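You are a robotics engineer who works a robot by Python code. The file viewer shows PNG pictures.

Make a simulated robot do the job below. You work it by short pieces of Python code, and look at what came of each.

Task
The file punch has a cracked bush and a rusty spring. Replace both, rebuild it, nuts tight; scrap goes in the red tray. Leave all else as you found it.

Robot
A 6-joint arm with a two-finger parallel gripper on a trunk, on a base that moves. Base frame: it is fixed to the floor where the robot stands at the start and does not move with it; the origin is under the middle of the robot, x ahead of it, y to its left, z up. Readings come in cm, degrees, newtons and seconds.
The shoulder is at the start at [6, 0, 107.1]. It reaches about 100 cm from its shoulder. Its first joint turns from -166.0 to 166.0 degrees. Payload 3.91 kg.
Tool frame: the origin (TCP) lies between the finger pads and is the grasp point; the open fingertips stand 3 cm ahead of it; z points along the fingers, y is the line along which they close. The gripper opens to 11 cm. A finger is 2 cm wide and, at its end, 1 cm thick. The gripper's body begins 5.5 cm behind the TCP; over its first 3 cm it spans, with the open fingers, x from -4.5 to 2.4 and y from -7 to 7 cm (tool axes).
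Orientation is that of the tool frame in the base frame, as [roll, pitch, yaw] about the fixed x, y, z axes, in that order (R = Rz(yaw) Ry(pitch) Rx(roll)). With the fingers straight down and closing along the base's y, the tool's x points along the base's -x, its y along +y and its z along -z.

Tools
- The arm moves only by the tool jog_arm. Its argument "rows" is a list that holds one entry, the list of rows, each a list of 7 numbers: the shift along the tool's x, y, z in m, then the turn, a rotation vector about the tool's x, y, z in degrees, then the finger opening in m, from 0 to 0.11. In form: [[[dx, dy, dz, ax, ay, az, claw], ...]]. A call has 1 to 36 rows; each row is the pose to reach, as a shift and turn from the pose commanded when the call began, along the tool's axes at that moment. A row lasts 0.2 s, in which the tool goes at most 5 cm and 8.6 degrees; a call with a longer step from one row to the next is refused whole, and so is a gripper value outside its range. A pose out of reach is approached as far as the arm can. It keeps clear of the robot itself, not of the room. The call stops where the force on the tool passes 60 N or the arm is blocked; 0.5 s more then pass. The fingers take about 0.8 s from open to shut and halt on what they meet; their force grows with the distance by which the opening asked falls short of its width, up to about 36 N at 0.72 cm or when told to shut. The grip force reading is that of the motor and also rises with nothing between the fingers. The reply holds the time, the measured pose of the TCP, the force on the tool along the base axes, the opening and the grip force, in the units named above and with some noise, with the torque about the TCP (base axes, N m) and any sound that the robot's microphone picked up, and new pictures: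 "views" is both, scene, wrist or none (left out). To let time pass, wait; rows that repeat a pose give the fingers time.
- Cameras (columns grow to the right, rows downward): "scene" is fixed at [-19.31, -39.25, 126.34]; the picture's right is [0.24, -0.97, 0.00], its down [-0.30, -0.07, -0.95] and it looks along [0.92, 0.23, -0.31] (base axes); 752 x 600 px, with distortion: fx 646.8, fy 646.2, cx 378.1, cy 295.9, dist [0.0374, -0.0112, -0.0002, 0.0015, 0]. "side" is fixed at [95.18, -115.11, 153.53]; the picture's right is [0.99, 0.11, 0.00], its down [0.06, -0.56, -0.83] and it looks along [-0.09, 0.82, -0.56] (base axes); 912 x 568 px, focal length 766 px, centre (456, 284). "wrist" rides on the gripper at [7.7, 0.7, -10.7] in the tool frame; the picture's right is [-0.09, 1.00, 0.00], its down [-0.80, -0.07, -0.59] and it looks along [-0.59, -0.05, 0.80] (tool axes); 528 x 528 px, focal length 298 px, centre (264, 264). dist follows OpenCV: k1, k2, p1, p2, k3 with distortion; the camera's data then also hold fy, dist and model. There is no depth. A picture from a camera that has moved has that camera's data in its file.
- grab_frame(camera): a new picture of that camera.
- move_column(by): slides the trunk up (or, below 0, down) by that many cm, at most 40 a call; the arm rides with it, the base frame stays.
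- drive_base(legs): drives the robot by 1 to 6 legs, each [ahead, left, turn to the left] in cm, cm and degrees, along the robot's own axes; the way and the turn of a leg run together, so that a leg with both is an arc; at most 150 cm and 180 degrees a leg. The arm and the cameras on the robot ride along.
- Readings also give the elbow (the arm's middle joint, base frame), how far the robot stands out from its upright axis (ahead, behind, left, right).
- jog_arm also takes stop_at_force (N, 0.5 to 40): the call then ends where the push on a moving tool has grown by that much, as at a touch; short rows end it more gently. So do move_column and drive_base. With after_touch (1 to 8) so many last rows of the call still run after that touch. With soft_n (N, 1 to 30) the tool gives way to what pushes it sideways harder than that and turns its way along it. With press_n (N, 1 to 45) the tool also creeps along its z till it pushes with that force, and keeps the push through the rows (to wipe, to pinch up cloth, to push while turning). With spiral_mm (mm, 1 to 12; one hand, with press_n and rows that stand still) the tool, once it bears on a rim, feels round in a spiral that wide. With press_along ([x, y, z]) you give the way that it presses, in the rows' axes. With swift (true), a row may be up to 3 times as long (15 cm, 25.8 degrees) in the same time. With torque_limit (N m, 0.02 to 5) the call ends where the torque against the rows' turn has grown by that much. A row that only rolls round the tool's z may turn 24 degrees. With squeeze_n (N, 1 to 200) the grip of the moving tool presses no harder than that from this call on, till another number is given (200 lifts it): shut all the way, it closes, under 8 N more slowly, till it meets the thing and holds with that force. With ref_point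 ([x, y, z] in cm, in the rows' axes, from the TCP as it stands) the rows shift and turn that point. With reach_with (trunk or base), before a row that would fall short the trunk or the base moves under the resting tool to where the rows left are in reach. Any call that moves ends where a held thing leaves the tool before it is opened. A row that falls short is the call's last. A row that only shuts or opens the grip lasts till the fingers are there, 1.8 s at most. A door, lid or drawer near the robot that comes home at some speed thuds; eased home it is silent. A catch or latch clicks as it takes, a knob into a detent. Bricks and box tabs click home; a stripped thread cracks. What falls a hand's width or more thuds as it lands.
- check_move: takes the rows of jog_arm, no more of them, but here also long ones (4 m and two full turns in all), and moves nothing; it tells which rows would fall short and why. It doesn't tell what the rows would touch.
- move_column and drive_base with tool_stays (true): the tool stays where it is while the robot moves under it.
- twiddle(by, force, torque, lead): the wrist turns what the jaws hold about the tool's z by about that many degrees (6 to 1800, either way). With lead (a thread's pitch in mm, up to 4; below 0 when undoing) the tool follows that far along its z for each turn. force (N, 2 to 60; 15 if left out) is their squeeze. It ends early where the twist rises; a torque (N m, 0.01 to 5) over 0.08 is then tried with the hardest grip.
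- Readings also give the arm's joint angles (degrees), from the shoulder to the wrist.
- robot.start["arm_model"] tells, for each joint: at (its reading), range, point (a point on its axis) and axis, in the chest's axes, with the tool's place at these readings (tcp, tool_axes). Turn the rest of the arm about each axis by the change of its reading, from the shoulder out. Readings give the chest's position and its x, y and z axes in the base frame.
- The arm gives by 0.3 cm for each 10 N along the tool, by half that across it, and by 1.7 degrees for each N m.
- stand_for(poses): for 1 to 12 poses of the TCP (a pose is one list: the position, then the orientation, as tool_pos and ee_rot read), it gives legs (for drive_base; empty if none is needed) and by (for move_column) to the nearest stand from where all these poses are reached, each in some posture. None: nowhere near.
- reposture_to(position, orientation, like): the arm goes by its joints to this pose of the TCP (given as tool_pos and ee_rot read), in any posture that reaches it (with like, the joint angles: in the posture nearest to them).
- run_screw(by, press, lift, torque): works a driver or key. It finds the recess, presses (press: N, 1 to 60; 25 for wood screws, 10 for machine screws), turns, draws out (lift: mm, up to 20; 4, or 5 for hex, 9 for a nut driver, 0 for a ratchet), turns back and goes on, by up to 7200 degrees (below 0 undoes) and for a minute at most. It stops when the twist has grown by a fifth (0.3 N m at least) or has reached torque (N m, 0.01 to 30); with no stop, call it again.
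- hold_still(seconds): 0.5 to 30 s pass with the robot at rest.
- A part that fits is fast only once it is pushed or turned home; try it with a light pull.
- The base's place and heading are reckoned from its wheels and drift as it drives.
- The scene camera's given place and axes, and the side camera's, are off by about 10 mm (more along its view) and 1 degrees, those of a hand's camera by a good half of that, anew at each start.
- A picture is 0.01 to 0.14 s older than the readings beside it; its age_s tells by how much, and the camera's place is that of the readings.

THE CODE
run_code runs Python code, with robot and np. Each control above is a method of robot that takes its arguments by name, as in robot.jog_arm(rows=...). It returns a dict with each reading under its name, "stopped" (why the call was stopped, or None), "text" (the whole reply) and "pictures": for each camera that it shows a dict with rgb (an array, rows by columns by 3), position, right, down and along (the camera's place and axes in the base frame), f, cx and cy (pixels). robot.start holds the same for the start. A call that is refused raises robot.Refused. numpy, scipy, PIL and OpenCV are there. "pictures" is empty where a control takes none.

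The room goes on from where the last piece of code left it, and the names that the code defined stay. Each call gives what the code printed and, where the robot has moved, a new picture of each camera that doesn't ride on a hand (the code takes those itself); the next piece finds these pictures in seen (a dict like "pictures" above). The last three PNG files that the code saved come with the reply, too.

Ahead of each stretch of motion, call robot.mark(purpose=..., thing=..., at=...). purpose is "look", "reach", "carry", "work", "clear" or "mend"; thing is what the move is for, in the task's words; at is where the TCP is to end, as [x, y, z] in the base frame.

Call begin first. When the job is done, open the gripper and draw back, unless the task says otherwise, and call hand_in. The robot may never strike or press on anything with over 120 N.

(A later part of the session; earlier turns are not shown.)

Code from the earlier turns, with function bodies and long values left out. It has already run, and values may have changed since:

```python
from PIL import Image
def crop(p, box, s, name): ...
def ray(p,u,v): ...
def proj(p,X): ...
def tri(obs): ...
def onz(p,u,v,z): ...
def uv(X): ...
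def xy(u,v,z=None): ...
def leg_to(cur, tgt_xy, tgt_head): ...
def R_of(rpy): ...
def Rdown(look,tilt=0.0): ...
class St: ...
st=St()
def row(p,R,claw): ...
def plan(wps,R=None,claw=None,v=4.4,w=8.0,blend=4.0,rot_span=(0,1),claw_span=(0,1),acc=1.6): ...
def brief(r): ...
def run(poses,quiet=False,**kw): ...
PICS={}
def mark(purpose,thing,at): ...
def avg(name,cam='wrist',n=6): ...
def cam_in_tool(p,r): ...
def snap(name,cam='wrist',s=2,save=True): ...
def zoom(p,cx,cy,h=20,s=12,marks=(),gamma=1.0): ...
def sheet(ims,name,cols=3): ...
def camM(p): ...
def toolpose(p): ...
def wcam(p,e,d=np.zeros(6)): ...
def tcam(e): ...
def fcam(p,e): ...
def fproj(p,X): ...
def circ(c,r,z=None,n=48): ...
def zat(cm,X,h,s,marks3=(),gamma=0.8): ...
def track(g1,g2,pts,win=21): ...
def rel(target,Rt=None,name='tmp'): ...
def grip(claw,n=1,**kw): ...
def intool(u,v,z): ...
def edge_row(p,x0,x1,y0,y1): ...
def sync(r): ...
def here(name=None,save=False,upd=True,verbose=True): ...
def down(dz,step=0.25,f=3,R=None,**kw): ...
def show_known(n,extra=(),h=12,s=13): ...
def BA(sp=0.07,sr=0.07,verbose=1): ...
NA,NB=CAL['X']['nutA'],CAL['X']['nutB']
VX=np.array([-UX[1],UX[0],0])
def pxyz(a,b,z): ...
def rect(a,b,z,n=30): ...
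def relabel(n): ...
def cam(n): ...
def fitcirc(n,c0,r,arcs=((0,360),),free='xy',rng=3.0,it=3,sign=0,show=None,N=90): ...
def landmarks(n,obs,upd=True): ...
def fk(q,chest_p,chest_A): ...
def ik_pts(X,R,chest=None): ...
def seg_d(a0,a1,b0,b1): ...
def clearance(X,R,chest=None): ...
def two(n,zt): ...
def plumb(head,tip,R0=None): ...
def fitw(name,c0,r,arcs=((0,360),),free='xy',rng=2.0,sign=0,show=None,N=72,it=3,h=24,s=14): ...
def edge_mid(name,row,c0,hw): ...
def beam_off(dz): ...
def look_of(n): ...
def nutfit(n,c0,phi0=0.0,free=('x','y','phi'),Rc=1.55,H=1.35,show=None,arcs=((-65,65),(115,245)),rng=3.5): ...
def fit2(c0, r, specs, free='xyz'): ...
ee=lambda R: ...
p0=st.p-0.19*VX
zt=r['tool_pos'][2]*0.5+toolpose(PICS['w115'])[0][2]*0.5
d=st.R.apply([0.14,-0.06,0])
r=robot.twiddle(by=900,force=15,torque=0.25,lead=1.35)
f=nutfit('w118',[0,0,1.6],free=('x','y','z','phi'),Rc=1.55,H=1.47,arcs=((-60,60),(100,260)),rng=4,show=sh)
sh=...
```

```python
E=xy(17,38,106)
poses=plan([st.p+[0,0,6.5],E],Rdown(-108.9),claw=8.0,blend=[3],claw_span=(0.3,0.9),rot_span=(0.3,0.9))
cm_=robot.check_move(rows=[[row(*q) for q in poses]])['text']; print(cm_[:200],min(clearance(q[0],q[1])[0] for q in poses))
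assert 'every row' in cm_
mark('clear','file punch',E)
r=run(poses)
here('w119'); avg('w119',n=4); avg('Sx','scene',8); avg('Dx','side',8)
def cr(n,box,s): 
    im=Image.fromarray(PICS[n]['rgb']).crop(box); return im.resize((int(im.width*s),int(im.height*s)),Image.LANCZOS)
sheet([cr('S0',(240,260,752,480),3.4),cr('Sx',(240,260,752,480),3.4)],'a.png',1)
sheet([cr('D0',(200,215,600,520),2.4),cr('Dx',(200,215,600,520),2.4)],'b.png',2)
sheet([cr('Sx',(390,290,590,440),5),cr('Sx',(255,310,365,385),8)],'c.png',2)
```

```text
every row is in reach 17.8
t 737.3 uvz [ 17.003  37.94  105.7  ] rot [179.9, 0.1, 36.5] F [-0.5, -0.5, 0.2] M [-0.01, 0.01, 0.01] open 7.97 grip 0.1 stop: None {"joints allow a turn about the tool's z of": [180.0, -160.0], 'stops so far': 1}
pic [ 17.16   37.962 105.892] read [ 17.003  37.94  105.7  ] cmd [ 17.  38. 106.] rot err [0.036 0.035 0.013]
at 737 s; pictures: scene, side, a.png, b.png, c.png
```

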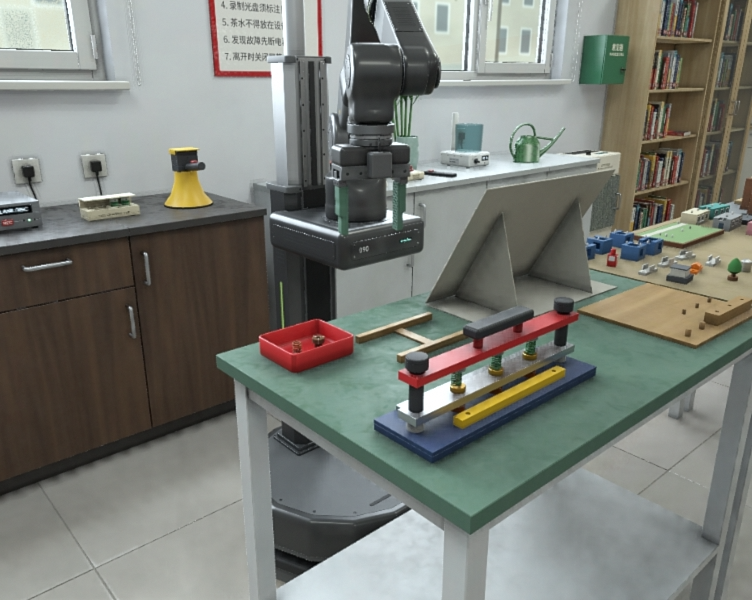

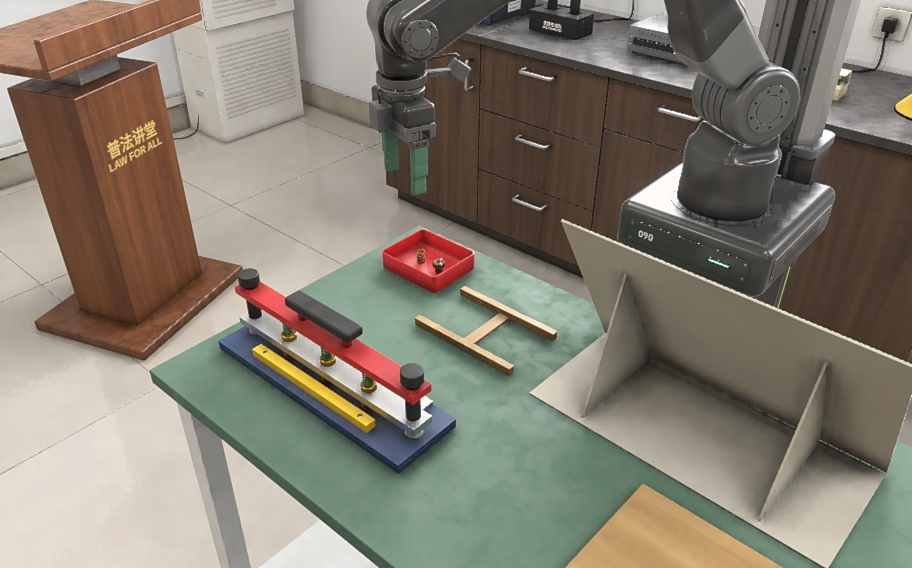

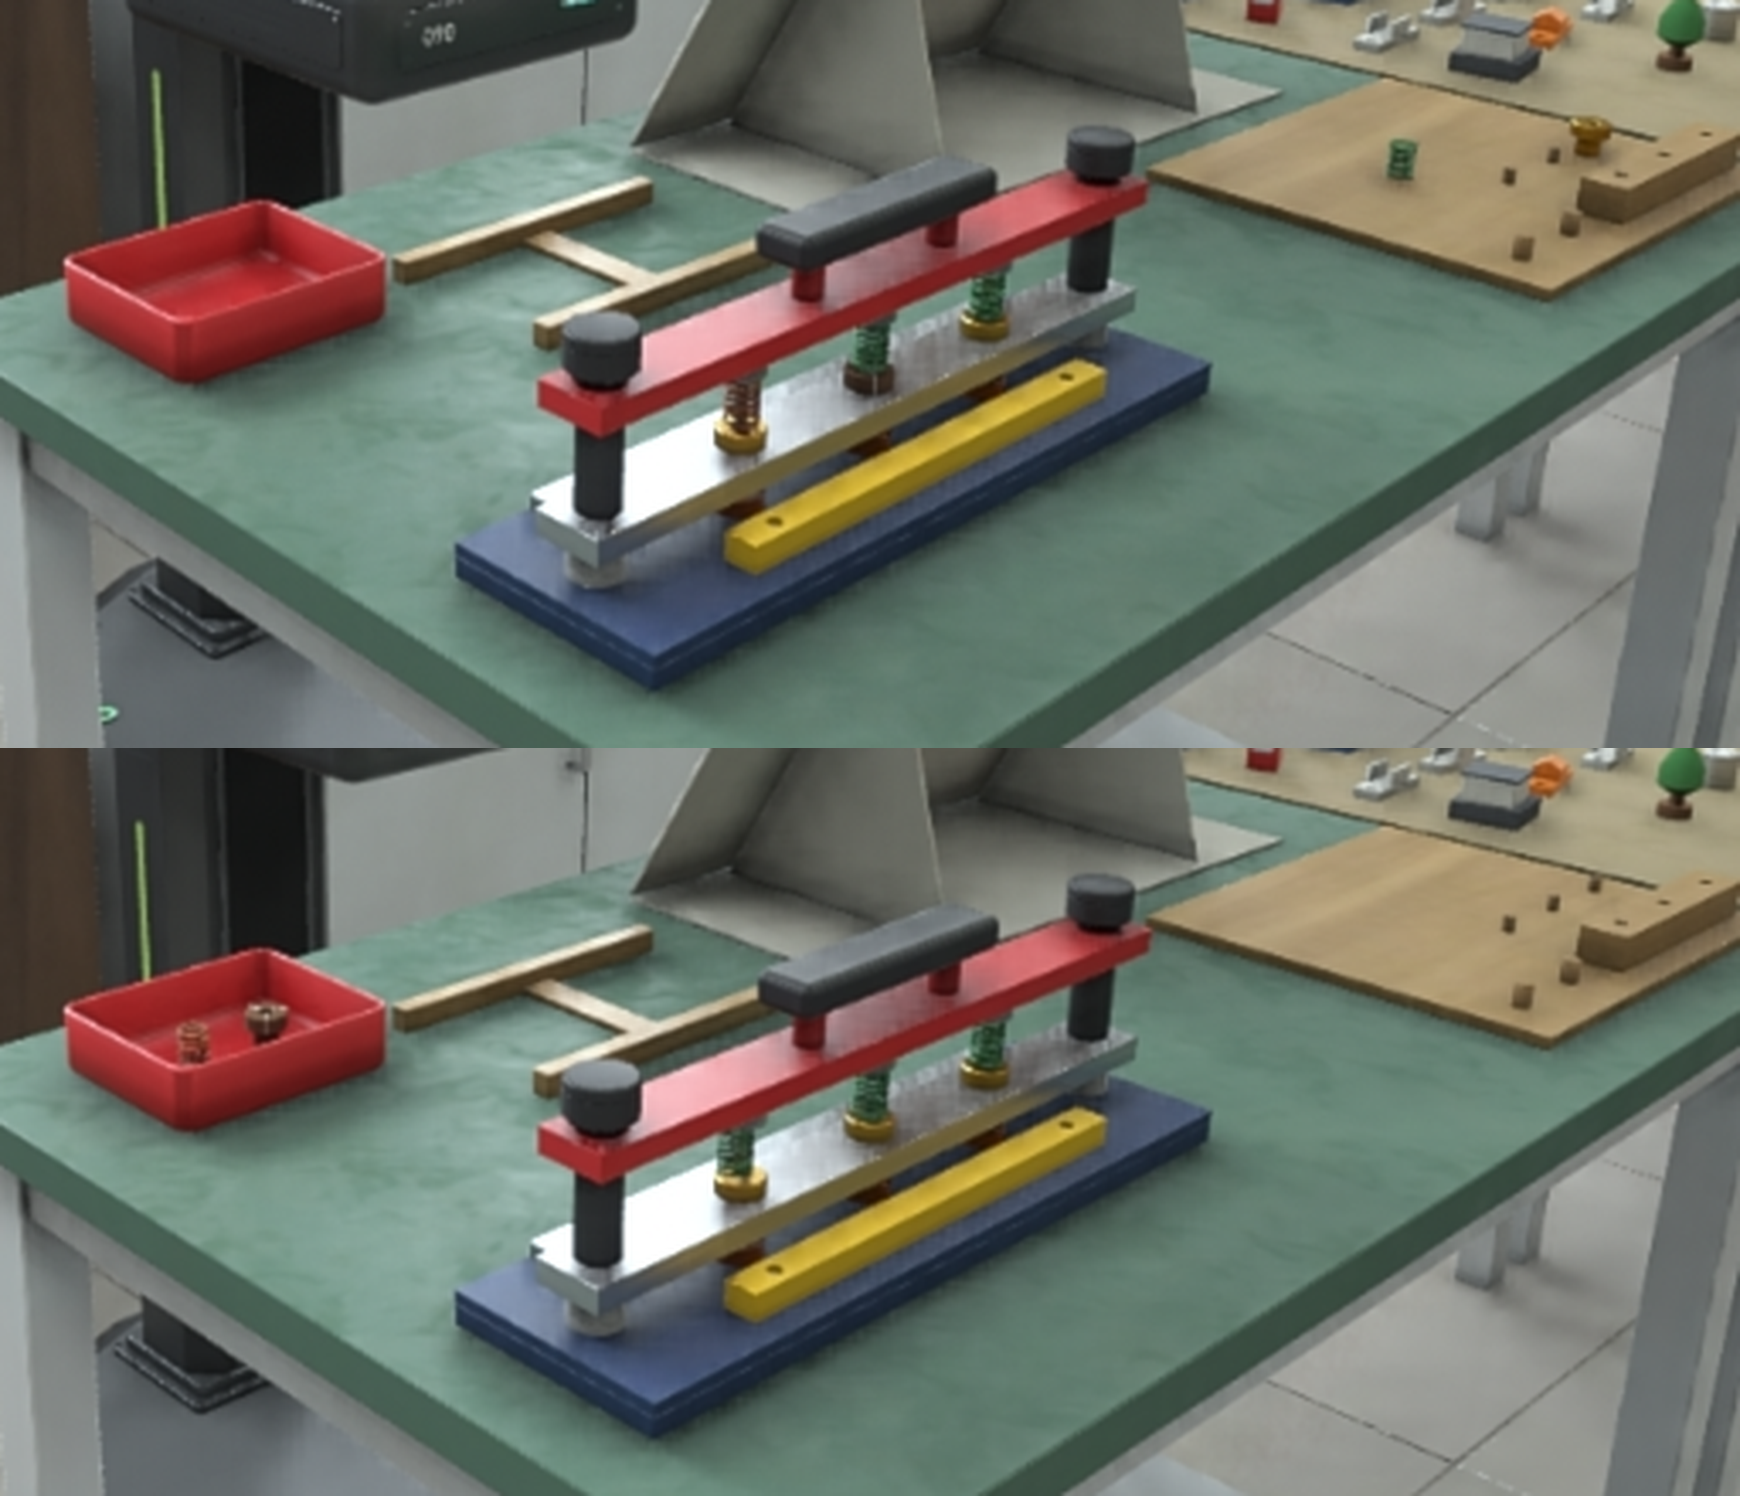

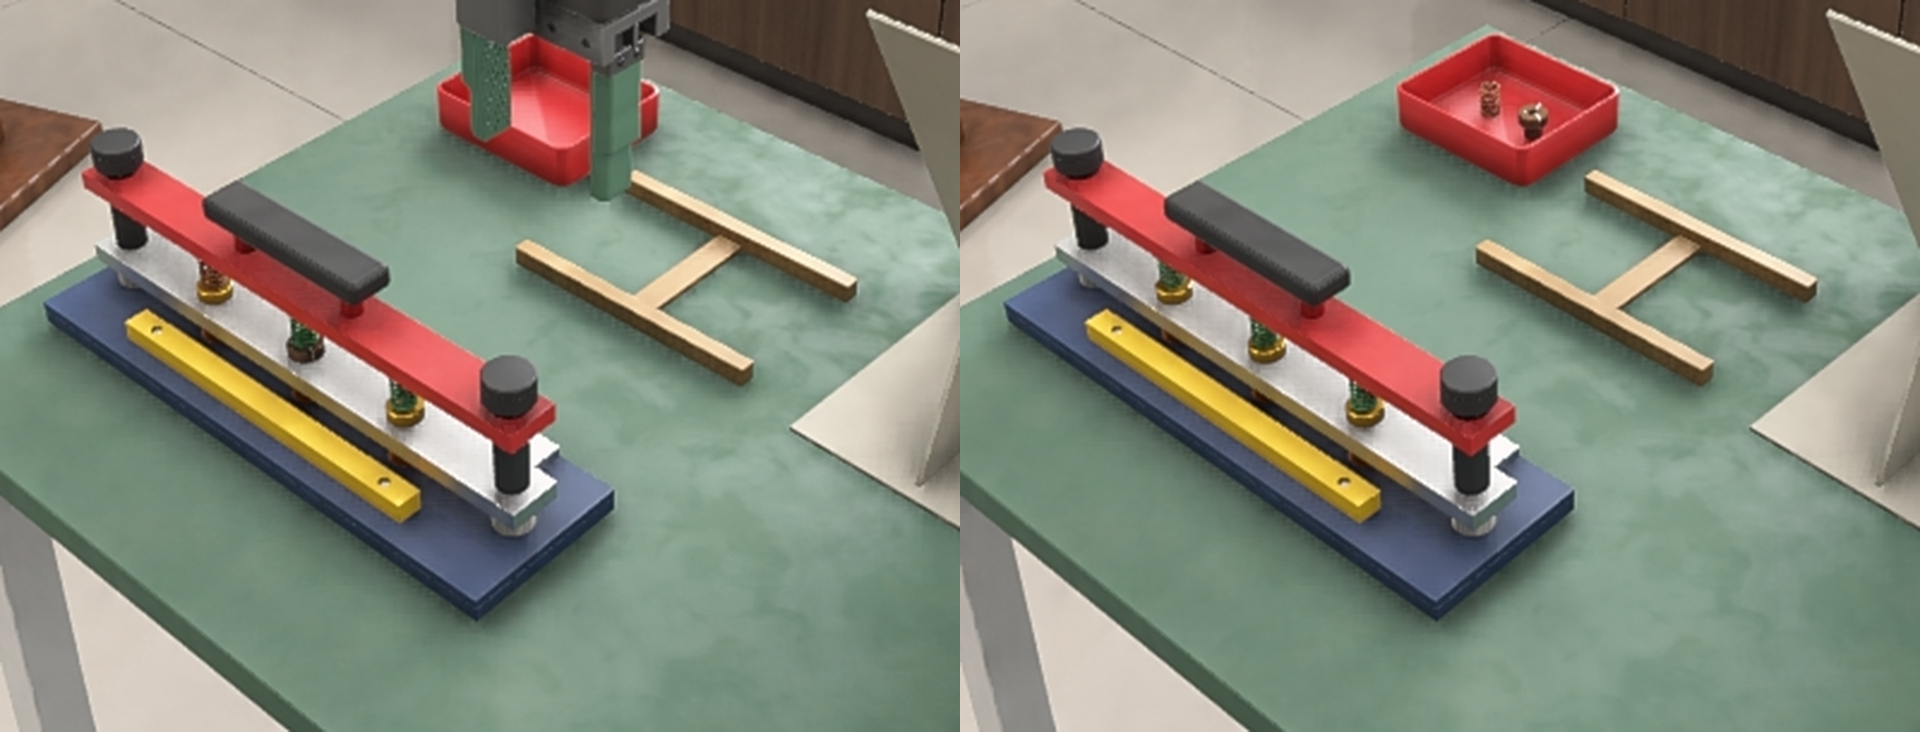

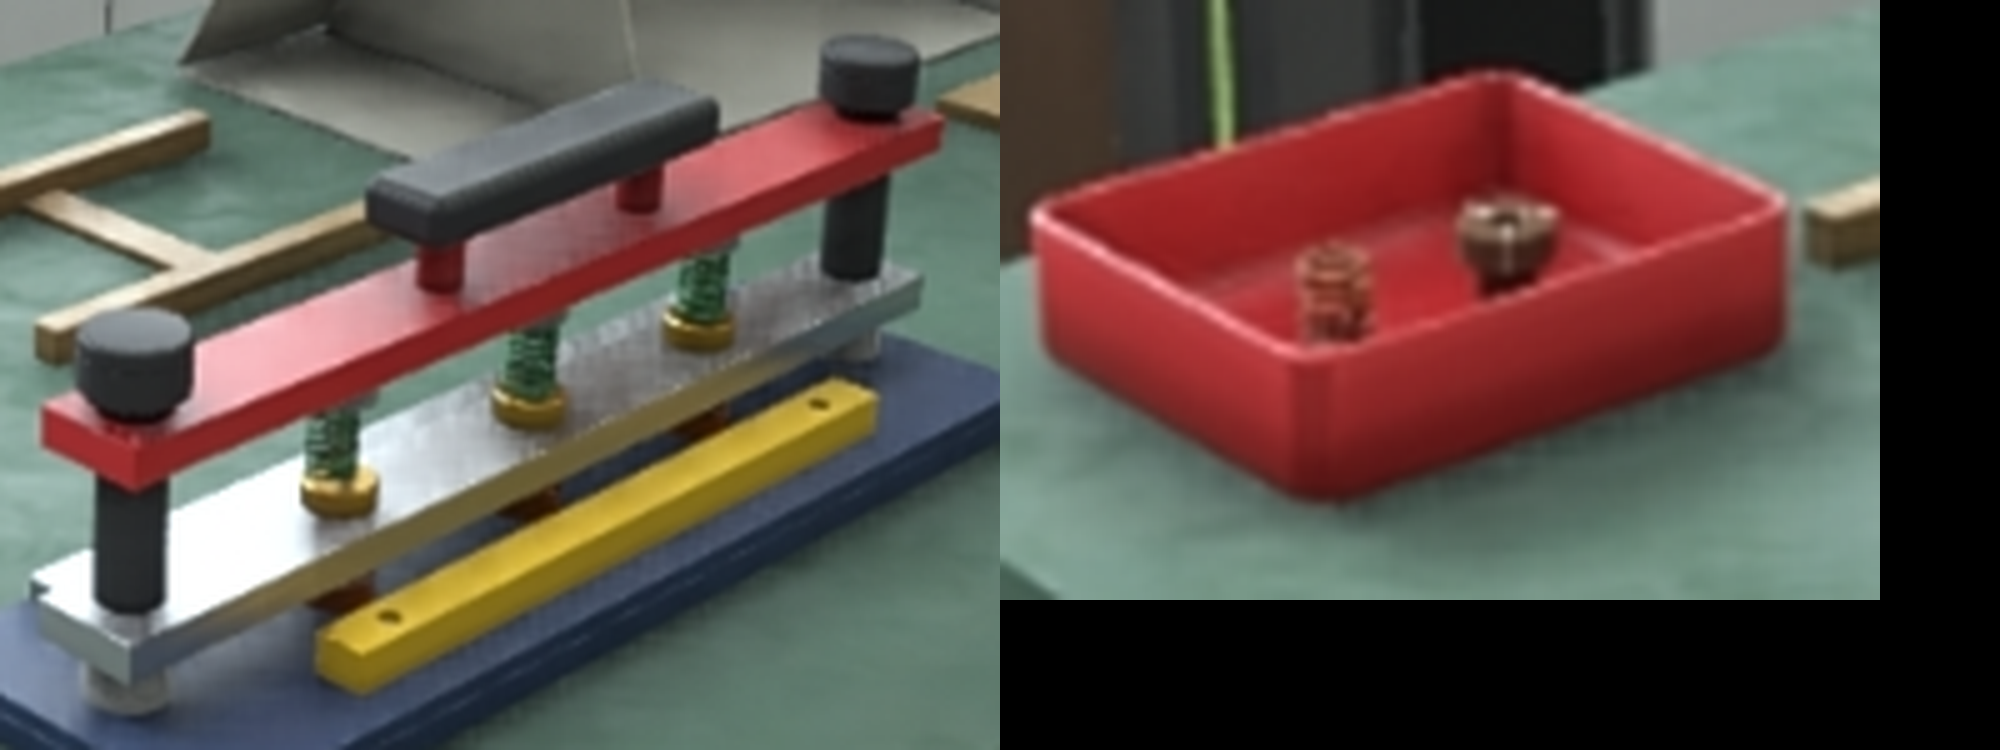

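Request:
hand_in()

```text
Handed in.
```

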